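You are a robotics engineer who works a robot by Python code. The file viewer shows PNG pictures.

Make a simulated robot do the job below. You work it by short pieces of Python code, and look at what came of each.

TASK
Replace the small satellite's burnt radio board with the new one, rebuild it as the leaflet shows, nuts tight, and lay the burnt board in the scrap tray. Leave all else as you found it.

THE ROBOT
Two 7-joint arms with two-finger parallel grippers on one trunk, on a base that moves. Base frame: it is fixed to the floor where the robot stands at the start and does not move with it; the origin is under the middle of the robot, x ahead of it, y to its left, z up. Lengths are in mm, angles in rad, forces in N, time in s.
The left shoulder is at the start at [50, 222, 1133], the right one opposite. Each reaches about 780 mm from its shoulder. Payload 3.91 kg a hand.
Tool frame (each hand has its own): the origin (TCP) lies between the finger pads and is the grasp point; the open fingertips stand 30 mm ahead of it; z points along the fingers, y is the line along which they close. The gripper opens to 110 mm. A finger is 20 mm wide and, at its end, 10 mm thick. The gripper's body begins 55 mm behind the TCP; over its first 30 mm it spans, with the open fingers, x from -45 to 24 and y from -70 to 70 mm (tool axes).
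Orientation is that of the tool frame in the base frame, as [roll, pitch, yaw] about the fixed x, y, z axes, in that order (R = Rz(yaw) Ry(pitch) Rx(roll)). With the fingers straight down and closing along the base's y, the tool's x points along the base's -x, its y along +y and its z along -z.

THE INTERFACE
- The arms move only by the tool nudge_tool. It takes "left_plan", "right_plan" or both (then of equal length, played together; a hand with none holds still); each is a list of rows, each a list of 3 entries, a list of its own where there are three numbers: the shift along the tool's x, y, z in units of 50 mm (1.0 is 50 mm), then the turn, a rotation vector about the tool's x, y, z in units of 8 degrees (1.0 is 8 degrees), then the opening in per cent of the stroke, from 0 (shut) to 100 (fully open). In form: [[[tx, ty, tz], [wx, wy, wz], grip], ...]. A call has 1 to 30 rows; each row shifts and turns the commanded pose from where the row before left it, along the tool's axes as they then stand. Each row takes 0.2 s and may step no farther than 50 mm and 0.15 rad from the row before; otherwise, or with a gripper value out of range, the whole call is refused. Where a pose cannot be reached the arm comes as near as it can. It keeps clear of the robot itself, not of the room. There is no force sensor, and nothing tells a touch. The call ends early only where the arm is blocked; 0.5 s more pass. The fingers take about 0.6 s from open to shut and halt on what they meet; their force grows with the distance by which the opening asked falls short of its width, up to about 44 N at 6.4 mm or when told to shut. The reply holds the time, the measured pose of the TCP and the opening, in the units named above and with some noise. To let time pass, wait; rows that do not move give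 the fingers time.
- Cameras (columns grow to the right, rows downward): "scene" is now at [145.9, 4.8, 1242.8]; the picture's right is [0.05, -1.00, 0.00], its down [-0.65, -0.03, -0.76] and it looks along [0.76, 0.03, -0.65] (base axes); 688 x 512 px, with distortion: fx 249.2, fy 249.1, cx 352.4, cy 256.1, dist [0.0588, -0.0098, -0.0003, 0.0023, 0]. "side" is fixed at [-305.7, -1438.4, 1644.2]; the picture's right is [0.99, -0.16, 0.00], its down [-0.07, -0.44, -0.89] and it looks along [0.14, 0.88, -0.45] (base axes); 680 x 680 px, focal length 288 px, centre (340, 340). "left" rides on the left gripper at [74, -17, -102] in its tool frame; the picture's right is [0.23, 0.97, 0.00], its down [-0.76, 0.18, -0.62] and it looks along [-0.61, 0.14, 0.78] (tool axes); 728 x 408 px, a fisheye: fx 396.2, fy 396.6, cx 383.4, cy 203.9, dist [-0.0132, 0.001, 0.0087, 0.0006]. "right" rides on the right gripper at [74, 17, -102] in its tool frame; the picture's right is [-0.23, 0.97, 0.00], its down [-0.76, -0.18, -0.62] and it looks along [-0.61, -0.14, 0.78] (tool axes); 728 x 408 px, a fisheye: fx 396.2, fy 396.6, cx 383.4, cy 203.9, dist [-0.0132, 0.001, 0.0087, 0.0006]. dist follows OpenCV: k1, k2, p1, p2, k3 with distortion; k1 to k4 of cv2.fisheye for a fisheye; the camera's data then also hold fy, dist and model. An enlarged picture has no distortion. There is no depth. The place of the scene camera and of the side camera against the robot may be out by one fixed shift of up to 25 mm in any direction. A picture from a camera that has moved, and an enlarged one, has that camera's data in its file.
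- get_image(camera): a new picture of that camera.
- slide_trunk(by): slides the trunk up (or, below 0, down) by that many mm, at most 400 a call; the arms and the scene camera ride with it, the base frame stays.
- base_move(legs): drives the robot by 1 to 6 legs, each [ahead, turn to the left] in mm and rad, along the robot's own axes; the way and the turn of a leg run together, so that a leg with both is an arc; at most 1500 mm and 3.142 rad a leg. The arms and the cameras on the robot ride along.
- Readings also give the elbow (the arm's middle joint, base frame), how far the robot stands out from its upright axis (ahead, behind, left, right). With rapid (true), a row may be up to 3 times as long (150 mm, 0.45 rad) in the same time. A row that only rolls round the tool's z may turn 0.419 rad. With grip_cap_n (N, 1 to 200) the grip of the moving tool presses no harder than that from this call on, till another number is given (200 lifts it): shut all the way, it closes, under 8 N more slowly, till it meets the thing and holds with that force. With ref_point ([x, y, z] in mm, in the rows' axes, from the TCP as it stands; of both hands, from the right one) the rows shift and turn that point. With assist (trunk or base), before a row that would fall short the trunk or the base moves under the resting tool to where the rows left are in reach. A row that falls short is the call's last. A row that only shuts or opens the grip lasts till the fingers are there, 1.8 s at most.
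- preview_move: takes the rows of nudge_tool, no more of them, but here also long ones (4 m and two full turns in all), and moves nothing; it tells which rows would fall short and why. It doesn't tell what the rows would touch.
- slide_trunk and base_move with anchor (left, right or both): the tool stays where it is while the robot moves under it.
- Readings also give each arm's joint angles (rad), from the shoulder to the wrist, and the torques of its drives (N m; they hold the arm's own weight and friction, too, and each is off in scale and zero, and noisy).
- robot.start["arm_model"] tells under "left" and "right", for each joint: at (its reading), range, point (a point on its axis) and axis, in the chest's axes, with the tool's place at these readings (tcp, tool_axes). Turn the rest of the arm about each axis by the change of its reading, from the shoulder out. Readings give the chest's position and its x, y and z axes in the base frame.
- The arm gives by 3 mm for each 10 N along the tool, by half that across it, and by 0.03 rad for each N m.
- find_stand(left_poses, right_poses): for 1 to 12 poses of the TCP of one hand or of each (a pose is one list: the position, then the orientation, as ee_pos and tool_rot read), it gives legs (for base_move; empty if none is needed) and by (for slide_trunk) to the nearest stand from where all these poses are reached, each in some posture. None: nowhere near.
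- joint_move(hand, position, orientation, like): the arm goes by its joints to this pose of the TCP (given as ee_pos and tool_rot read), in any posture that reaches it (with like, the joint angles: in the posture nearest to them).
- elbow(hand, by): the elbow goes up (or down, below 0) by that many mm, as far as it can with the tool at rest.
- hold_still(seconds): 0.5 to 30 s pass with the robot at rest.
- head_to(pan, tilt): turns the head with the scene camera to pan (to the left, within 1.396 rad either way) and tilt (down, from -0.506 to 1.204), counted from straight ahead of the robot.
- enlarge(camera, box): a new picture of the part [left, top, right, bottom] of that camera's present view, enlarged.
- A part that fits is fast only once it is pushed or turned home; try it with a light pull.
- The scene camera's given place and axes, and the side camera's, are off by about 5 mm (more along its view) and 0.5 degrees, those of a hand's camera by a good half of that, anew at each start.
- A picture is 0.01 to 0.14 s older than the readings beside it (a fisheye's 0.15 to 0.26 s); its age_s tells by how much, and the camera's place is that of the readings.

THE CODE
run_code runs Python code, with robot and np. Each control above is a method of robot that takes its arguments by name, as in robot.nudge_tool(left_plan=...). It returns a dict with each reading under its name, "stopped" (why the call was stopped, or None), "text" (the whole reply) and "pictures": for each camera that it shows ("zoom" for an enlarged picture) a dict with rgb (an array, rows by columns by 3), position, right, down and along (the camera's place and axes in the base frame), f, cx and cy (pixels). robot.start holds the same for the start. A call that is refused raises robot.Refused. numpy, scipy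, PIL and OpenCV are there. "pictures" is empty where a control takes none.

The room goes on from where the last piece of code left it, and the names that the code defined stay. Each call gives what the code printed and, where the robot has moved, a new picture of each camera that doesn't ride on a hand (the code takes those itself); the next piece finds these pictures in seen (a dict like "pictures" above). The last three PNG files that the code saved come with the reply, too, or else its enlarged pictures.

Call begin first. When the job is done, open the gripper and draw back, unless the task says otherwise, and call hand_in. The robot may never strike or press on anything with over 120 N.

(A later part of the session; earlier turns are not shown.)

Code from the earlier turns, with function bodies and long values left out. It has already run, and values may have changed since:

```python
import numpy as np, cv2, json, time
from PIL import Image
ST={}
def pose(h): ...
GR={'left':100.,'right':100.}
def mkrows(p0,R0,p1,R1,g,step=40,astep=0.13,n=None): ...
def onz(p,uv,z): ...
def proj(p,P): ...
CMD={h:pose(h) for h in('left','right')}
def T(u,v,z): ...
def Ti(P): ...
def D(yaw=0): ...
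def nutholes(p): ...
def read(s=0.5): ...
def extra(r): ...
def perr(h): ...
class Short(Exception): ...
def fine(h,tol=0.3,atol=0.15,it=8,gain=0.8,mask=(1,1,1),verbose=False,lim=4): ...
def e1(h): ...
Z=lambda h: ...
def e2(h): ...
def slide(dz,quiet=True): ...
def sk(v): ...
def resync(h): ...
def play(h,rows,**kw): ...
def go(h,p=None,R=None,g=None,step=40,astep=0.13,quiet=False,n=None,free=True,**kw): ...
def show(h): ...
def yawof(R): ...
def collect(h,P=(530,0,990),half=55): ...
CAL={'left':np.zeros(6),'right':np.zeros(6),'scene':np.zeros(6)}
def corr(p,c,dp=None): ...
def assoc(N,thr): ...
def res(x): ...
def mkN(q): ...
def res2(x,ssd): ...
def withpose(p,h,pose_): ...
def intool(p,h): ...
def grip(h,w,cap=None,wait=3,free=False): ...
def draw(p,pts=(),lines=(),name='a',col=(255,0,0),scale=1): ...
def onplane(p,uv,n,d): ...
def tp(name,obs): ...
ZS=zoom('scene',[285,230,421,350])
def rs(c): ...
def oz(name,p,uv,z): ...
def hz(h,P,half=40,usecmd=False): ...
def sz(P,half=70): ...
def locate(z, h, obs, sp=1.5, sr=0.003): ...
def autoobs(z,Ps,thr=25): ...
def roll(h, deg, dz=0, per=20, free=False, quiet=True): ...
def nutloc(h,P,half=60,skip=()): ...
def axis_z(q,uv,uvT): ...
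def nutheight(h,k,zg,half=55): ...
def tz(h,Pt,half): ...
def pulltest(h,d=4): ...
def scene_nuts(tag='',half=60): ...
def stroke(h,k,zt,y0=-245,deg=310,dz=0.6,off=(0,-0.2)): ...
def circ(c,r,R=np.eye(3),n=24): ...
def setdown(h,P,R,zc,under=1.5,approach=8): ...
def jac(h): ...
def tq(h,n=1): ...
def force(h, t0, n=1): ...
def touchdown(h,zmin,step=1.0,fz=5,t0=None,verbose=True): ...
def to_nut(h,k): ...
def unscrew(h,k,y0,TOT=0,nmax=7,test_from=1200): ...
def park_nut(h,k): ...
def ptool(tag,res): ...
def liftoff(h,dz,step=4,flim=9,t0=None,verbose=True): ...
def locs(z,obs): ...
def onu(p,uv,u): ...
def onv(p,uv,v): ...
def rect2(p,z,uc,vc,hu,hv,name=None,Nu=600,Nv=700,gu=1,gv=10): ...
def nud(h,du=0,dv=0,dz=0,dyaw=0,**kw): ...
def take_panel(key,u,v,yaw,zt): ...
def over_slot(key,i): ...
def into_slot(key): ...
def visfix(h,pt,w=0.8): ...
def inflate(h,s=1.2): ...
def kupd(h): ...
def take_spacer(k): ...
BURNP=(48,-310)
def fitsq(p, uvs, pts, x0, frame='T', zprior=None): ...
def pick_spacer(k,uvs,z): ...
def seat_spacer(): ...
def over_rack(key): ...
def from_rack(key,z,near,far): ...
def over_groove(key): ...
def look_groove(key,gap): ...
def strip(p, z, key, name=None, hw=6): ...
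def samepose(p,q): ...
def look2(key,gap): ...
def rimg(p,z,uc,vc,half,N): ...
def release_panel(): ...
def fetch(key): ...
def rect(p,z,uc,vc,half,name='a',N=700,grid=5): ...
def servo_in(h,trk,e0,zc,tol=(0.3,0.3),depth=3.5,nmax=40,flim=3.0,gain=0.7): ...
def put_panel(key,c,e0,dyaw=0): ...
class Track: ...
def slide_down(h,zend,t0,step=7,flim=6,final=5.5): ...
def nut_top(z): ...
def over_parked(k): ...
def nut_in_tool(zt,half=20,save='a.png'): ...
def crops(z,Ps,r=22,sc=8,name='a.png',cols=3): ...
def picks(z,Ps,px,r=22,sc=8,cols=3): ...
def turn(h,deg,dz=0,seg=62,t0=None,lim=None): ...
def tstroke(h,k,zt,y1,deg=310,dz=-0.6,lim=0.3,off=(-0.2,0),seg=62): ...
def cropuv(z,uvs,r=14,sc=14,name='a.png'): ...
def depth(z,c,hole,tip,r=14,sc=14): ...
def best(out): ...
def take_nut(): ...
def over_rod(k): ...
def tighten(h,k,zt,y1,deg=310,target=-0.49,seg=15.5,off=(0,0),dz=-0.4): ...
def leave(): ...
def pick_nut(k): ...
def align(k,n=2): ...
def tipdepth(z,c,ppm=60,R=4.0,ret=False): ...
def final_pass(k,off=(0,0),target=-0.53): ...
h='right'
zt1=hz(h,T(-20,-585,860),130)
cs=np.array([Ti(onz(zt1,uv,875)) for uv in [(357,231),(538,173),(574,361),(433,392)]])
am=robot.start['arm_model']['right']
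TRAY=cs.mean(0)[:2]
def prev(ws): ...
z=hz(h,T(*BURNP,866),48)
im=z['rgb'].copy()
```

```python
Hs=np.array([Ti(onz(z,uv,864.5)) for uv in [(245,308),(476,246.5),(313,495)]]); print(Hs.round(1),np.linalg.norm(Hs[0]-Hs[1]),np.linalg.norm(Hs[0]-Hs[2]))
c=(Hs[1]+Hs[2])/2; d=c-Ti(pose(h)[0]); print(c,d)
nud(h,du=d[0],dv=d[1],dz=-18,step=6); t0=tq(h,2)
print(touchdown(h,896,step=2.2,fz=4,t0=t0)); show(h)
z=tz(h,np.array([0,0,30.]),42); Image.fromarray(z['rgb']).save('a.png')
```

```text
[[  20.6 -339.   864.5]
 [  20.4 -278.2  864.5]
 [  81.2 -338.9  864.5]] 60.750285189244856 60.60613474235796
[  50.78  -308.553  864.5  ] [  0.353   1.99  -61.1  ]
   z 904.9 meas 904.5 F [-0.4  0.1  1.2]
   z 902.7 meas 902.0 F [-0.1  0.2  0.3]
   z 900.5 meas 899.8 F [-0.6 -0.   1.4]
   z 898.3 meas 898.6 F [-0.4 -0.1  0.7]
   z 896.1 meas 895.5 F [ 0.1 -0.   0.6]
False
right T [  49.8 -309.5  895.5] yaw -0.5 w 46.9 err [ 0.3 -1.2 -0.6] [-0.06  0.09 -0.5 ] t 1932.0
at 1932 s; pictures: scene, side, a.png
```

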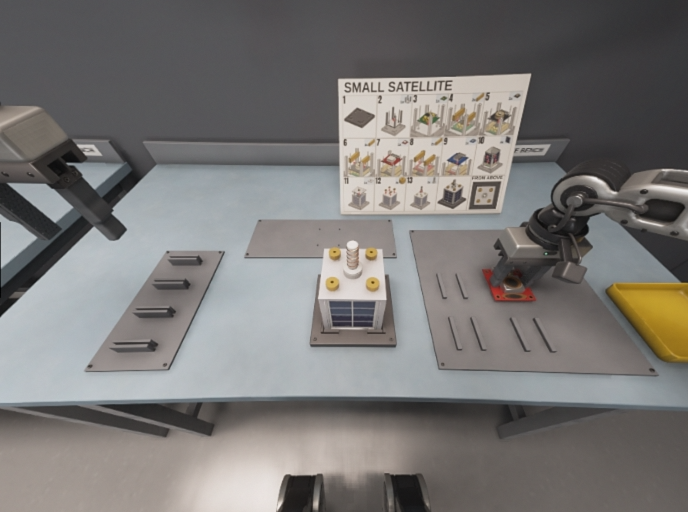

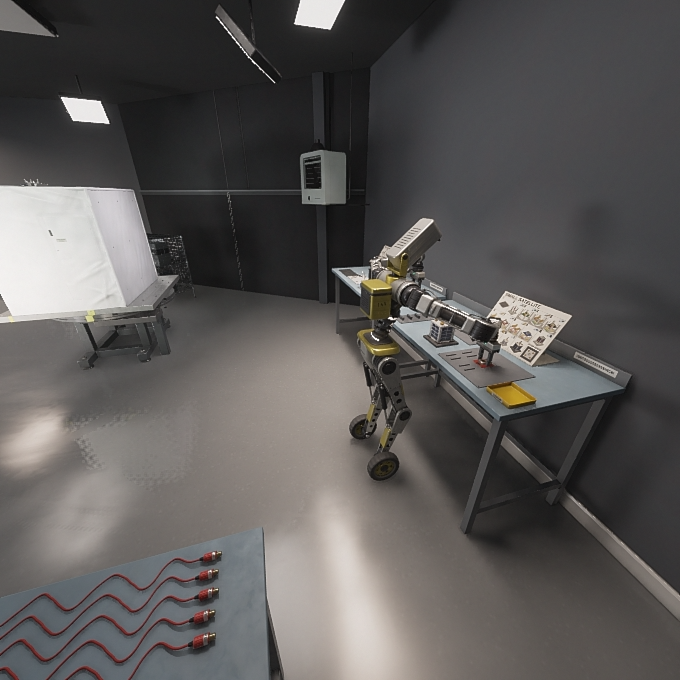

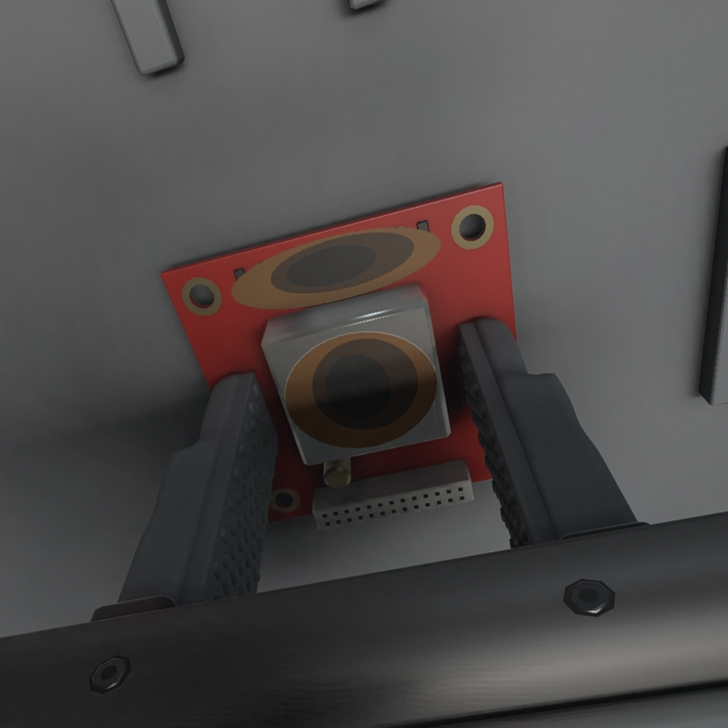

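```python
nud(h,dz=1.0); t0=tq(h,2); print('w',grip(h,0,cap=25,wait=5),force(h,t0).round(1)); zg=pose(h)[0][2]; print(zg,CMD[h][0][2])
liftoff(h,12,step=4,t0=t0); go(h,CMD[h][0]*[1,1,0]+[0,0,965],step=12,quiet=True); read()
z=tz(h,np.array([0,0,30.]),42); Image.fromarray(z['rgb']).save('b.png'); print(ST['right_gripper_width'])
assert ST['right_gripper_width']>33
go(h,T(BURNP[0]-20,-400,965),D(-90),step=15,quiet=True); go(h,T(*TRAY,965),D(-90),step=15,quiet=True); go(h,T(*TRAY,925),D(-90),step=10,quiet=True); read(); show(h)
z=hz(h,T(*TRAY,870),85); Image.fromarray(z['rgb']).save('a.png')
```

```text
w 34.9 [-0.3  0.2 -0.8]
895.4 897.0558245026901
   z 901.1 err [-0.3 -2.2 -0.5] F [ 0.1 -0.2 -1.4]
   z 905.1 err [ 0.6 -2.3  0.6] F [ 0.5  0.  -2. ]
   z 909.1 err [ 0.1 -1.4 -1.6] F [ 0.1 -0.  -1.3]
34.9
right T [ -20.6 -559.4  926.4] yaw -89.9 w 34.9 err [ 0.3 -0.6  1. ] [0.05 0.08 0.06] t 1946.6
at 1947 s; pictures: scene, side, b.png, a.png
```

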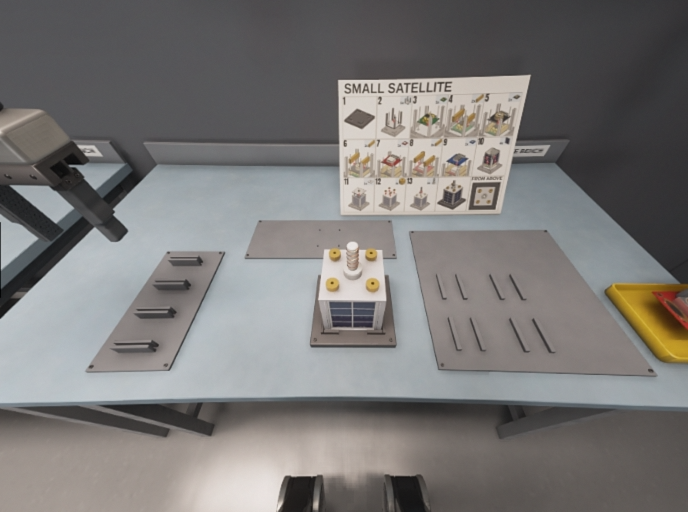

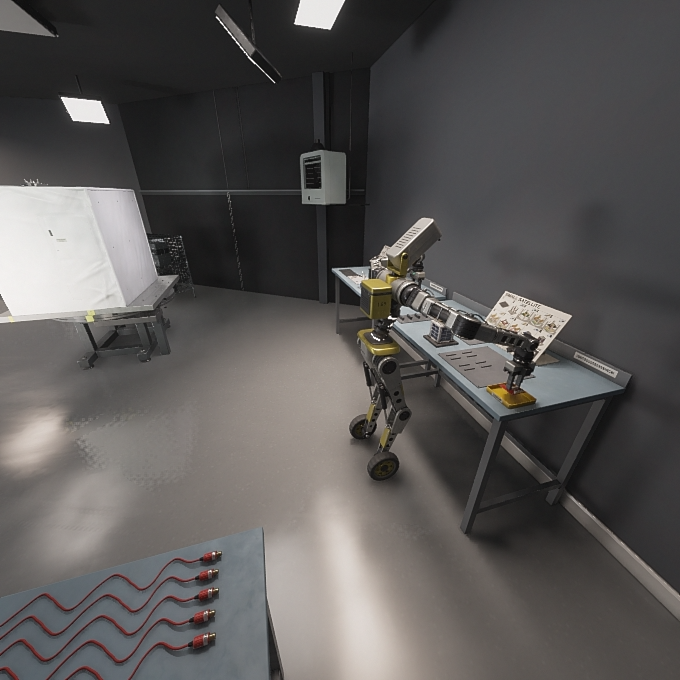

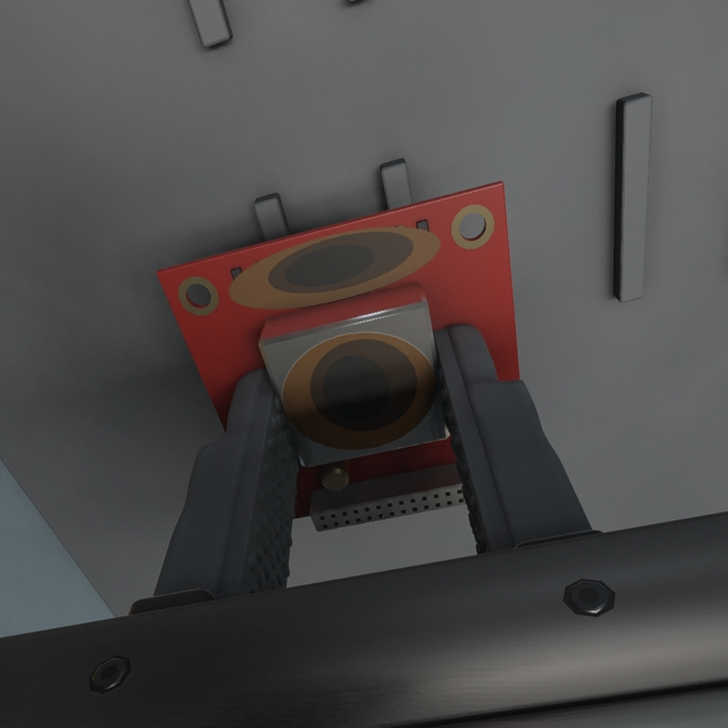

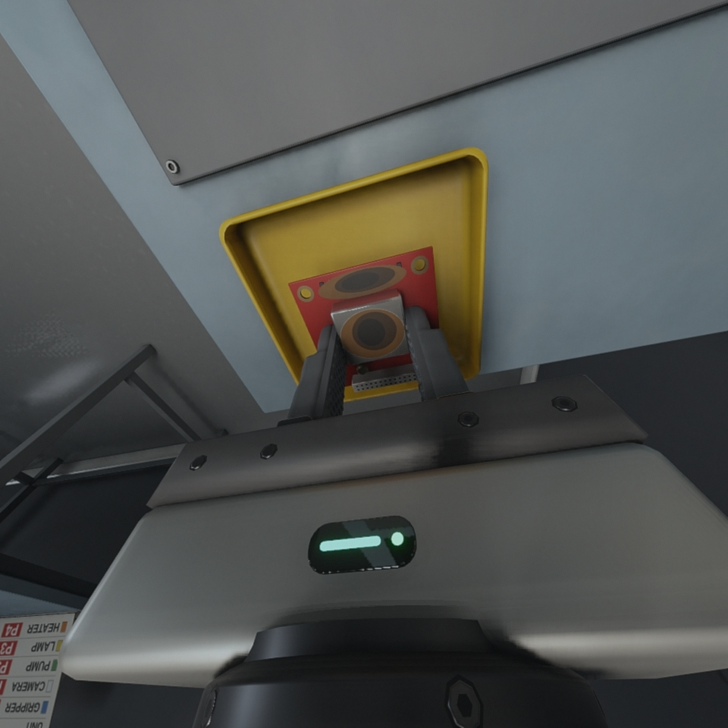

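```python
print([Ti(onz(z,uv,875)).round(0) for uv in [(217,226),(488,145)]])
go(h,T(*TRAY,905),D(-90),step=5,quiet=True); read(); t0=tq(h,3)
print(touchdown(h,878,step=1.5,fz=3.5,t0=t0)); show(h)
z=hz(h,T(*TRAY,860),75); Image.fromarray(z['rgb']).save('a.png')
```

```text
[array([ -88., -493.,  875.]), array([  47., -492.,  875.])]
   z 903.5 meas 903.3 F [-0.5  0.2  0.7]
   z 902.0 meas 900.9 F [-0.3 -0.2  1. ]
   z 900.5 meas 900.2 F [-0.5  0.2  1.3]
   z 899.0 meas 898.4 F [-0.4  0.2  1.6]
   z 897.5 meas 896.9 F [-0.4  0.1  1.1]
   z 896.0 meas 895.8 F [0.  0.1 1.5]
   z 894.5 meas 893.4 F [-0.3  0.1  1.3]
   z 893.0 meas 892.9 F [-0.3  0.1  0.8]
   z 891.5 meas 891.3 F [-0.4  0.3  1.8]
   z 890.0 meas 888.5 F [-0.4  0.2  1.6]
   z 888.5 meas 887.5 F [-0.2  0.5  1.3]
   z 887.0 meas 886.1 F [-0.3  0.1  0.7]
   z 885.5 meas 885.8 F [-0.  -0.5  2.2]
   z 884.0 meas 885.8 F [-0.6  0.4  5.1]
True
right T [ -20.4 -559.7  885.8] yaw -89.9 w 34.9 err [ 0.6 -1.2  1.8] [0.   0.03 0.07] t 1956.0
at 1956 s; pictures: scene, side, a.png
```

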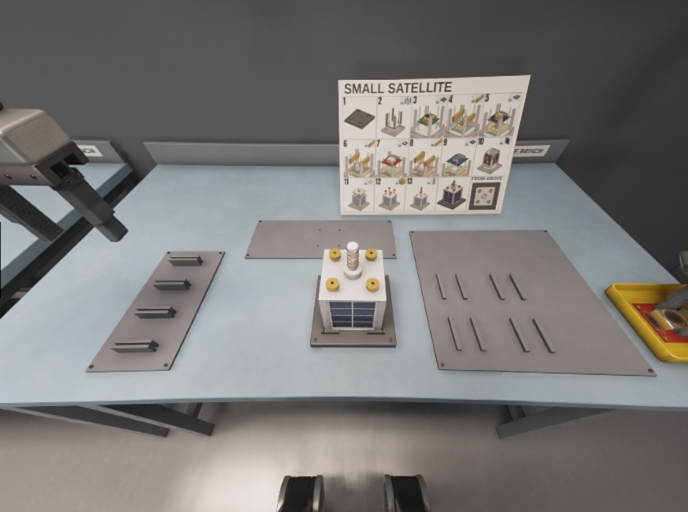

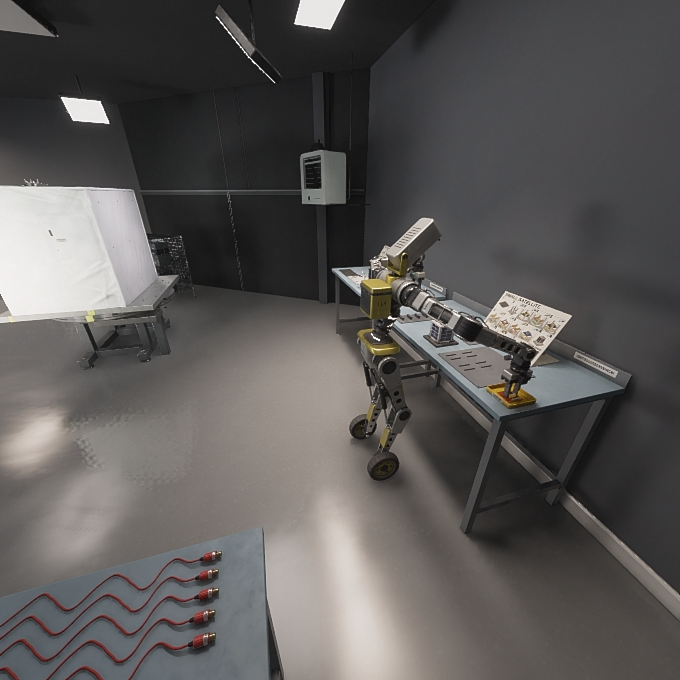

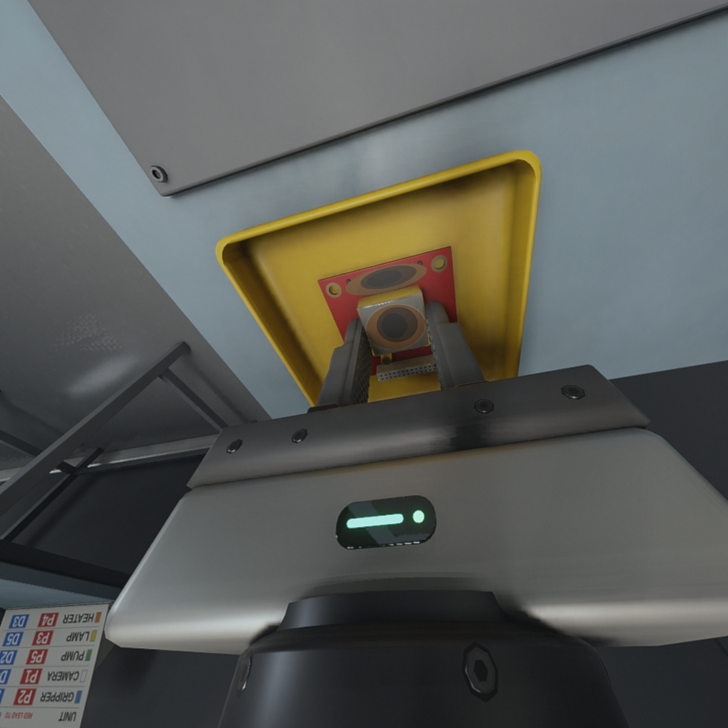

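```python
nud(h,dz=1.3); print(grip(h,48,wait=4)); go(h,CMD[h][0]+[0,0,30],step=6,quiet=True); go(h,T(*TRAY,1000),D(-90),g=80,step=20,quiet=True); read(); show(h)
z=hz(h,T(*TRAY,860),85); Image.fromarray(z['rgb']).save('a.png')
```

```text
48.2
right T [ -21.6 -559.1 1000.3] yaw -89.9 w 88.2 err [-0.6 -0.4  0.3] [-0.    0.04  0.08] t 1960.9
at 1961 s; pictures: scene, side, a.png
```

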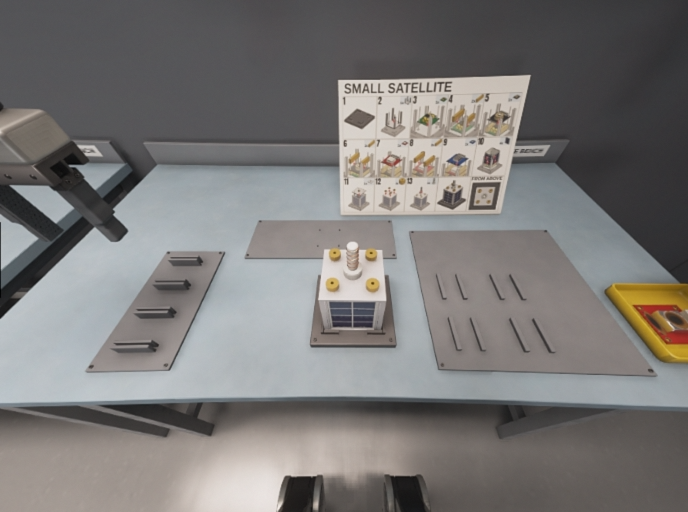

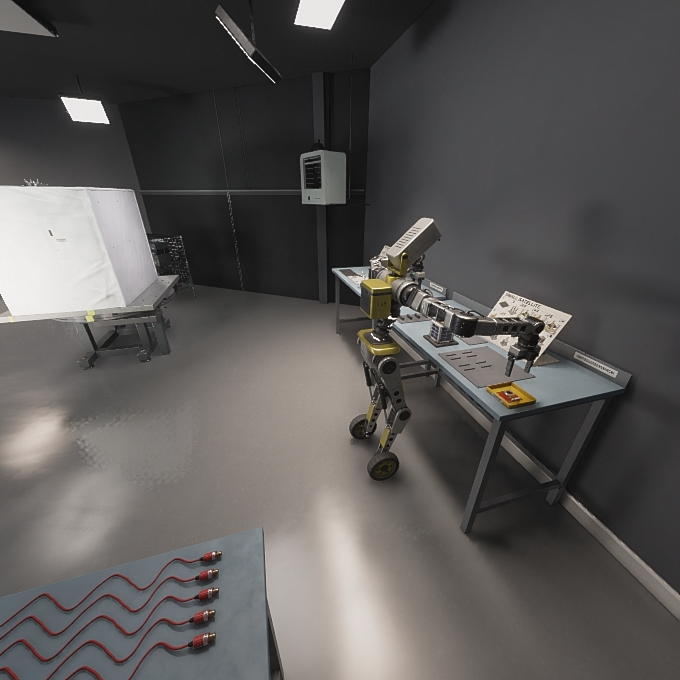

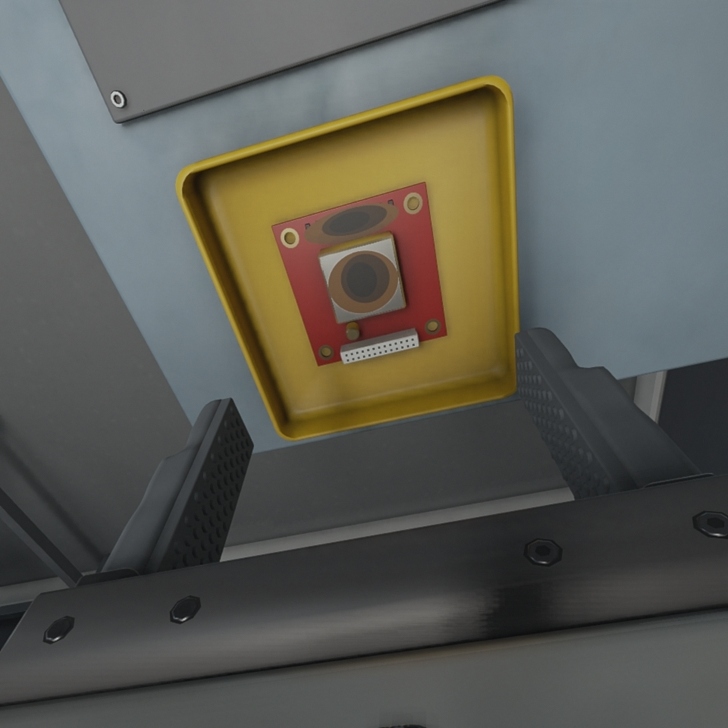

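```python
go(h,T(-40,-480,1100),D(-60),g=90,step=25,quiet=True); go(h,T(-60,-350,1110),D(-30),step=25,quiet=True); read(); show(h)
for nm in ['ZS','ZS2','ZS3','Zs','Z1','Z2','Z3','zs','REF_SIDE']:
    p=globals()[nm]; print(nm,p['rgb'].shape,Ti(p['position']).round(0),p['f'],proj(p,T(0,0,970))[0].round(0))
now=sz(T(0,0,950),100); print(Ti(now['position']).round(0),now['f'])
Image.fromarray(now['rgb']).save('b.png')
Image.fromarray(np.vstack([np.hstack([cv2.resize(globals()[n]['rgb'],(516,384)) for n in row]) for row in (['ZS','ZS2','ZS3'],['Zs','zs','Z1'])])).save('a.png')
```

```text
right T [ -59.3 -349.7 1109.6] yaw -29.7 w 98.9 err [ 0.5  0.3 -0.4] [-0.2  -0.06  0.4 ] t 1964.5
ZS (510, 688, 3) [-236.    1. 1300.] 1065.1 [350. 215.]
ZS2 (510, 688, 3) [-236.    1. 1300.] 664.5 [-120.  205.]
ZS3 (510, 688, 3) [-236.    1. 1300.] 524.9 [571. 226.]
Zs (680, 680, 3) [-1005. -1326.  1644.] 726.1 [386. 263.]
Z1 (510, 688, 3) [-236.    1. 1299.] 1065.1 [350. 215.]
Z2 (510, 688, 3) [-236.    1. 1299.] 1574.5 [122. 884.]
Z3 (510, 688, 3) [-236.    1. 1299.] 1604.4 [-319.  924.]
zs (510, 688, 3) [-242.   -1. 1286.] 1479.8 [344. 233.]
REF_SIDE (680, 680, 3) [-1005. -1326.  1644.] 4613.0 [357. 240.]
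Traceback (most recent call last):
  File "code165", line 4, in <module>
    now=sz(T(0,0,950),100); print(Ti(now['position']).round(0),now['f'])
  File "code27", line 8, in sz
    pic=cs(shot('scene')); return cs(zoomat('scene',P,half,pic))
TypeError: 'numpy.ndarray' object is not callable
at 1965 s; pictures: scene, side
```

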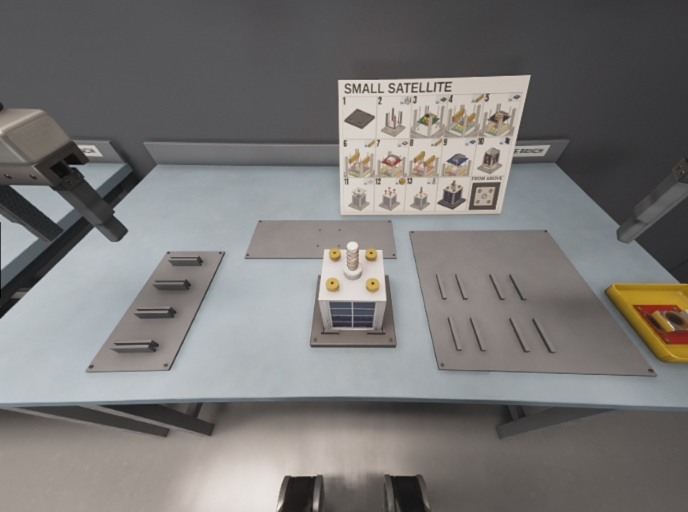

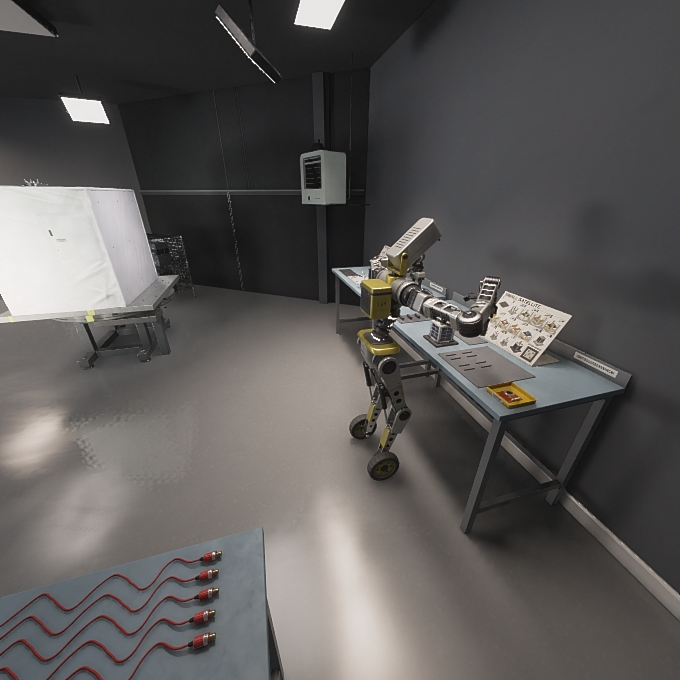

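```python
print(list(CAL))
def cs(p): return corr(p,CAL['scene'])
now=sz(T(0,0,950),110); print(Ti(now['position']).round(0),now['f'])
def patch(p,P,half=95,n=640):
    c=proj(p,P)[0]; s=p['f']/np.dot(P-p['position'],p['along']); k=n/(2*half*s)
    M=np.array([[k,0,n/2-k*c[0]],[0,k,n/2-k*c[1]]]); return cv2.warpAffine(p['rgb'],M,(n,n),flags=cv2.INTER_CUBIC)
Image.fromarray(np.hstack([patch(ZS,T(0,0,945),90),patch(now,T(0,0,945),90)])).save('a.png')
r=robot.enlarge(camera='side',box=[415,300,470,355]); Image.fromarray(r['pictures']['zoom']['rgb']).save('b.png')
```

```text
['left', 'right', 'scene']
[-242.   -1. 1291.] 973.2
at 1965 s; pictures: a.png, b.png
```

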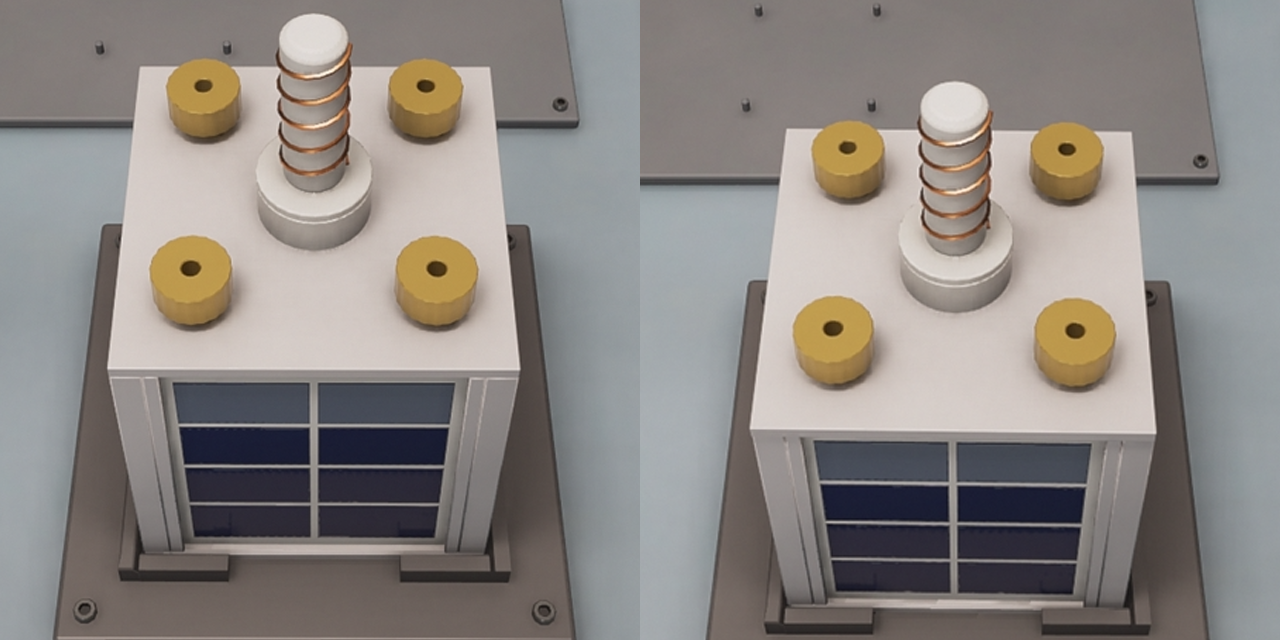

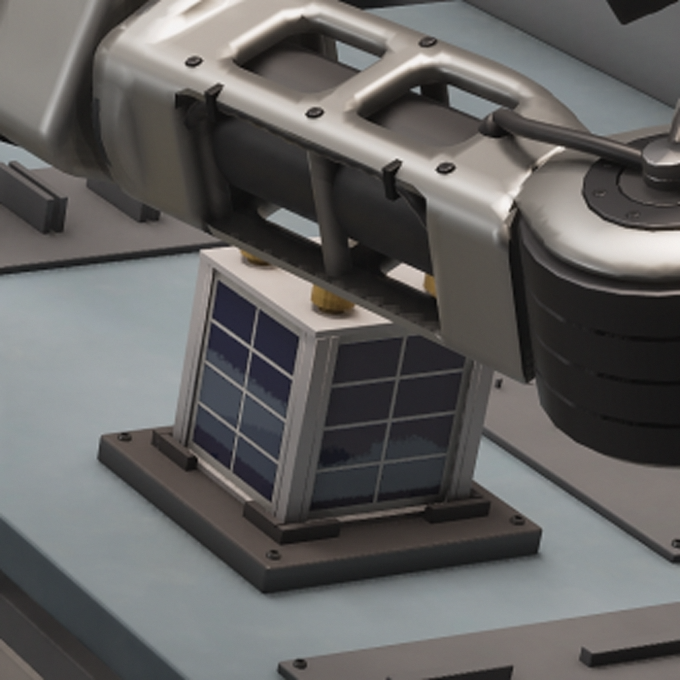

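Request:
hand_in()

```text
Handed in.
```

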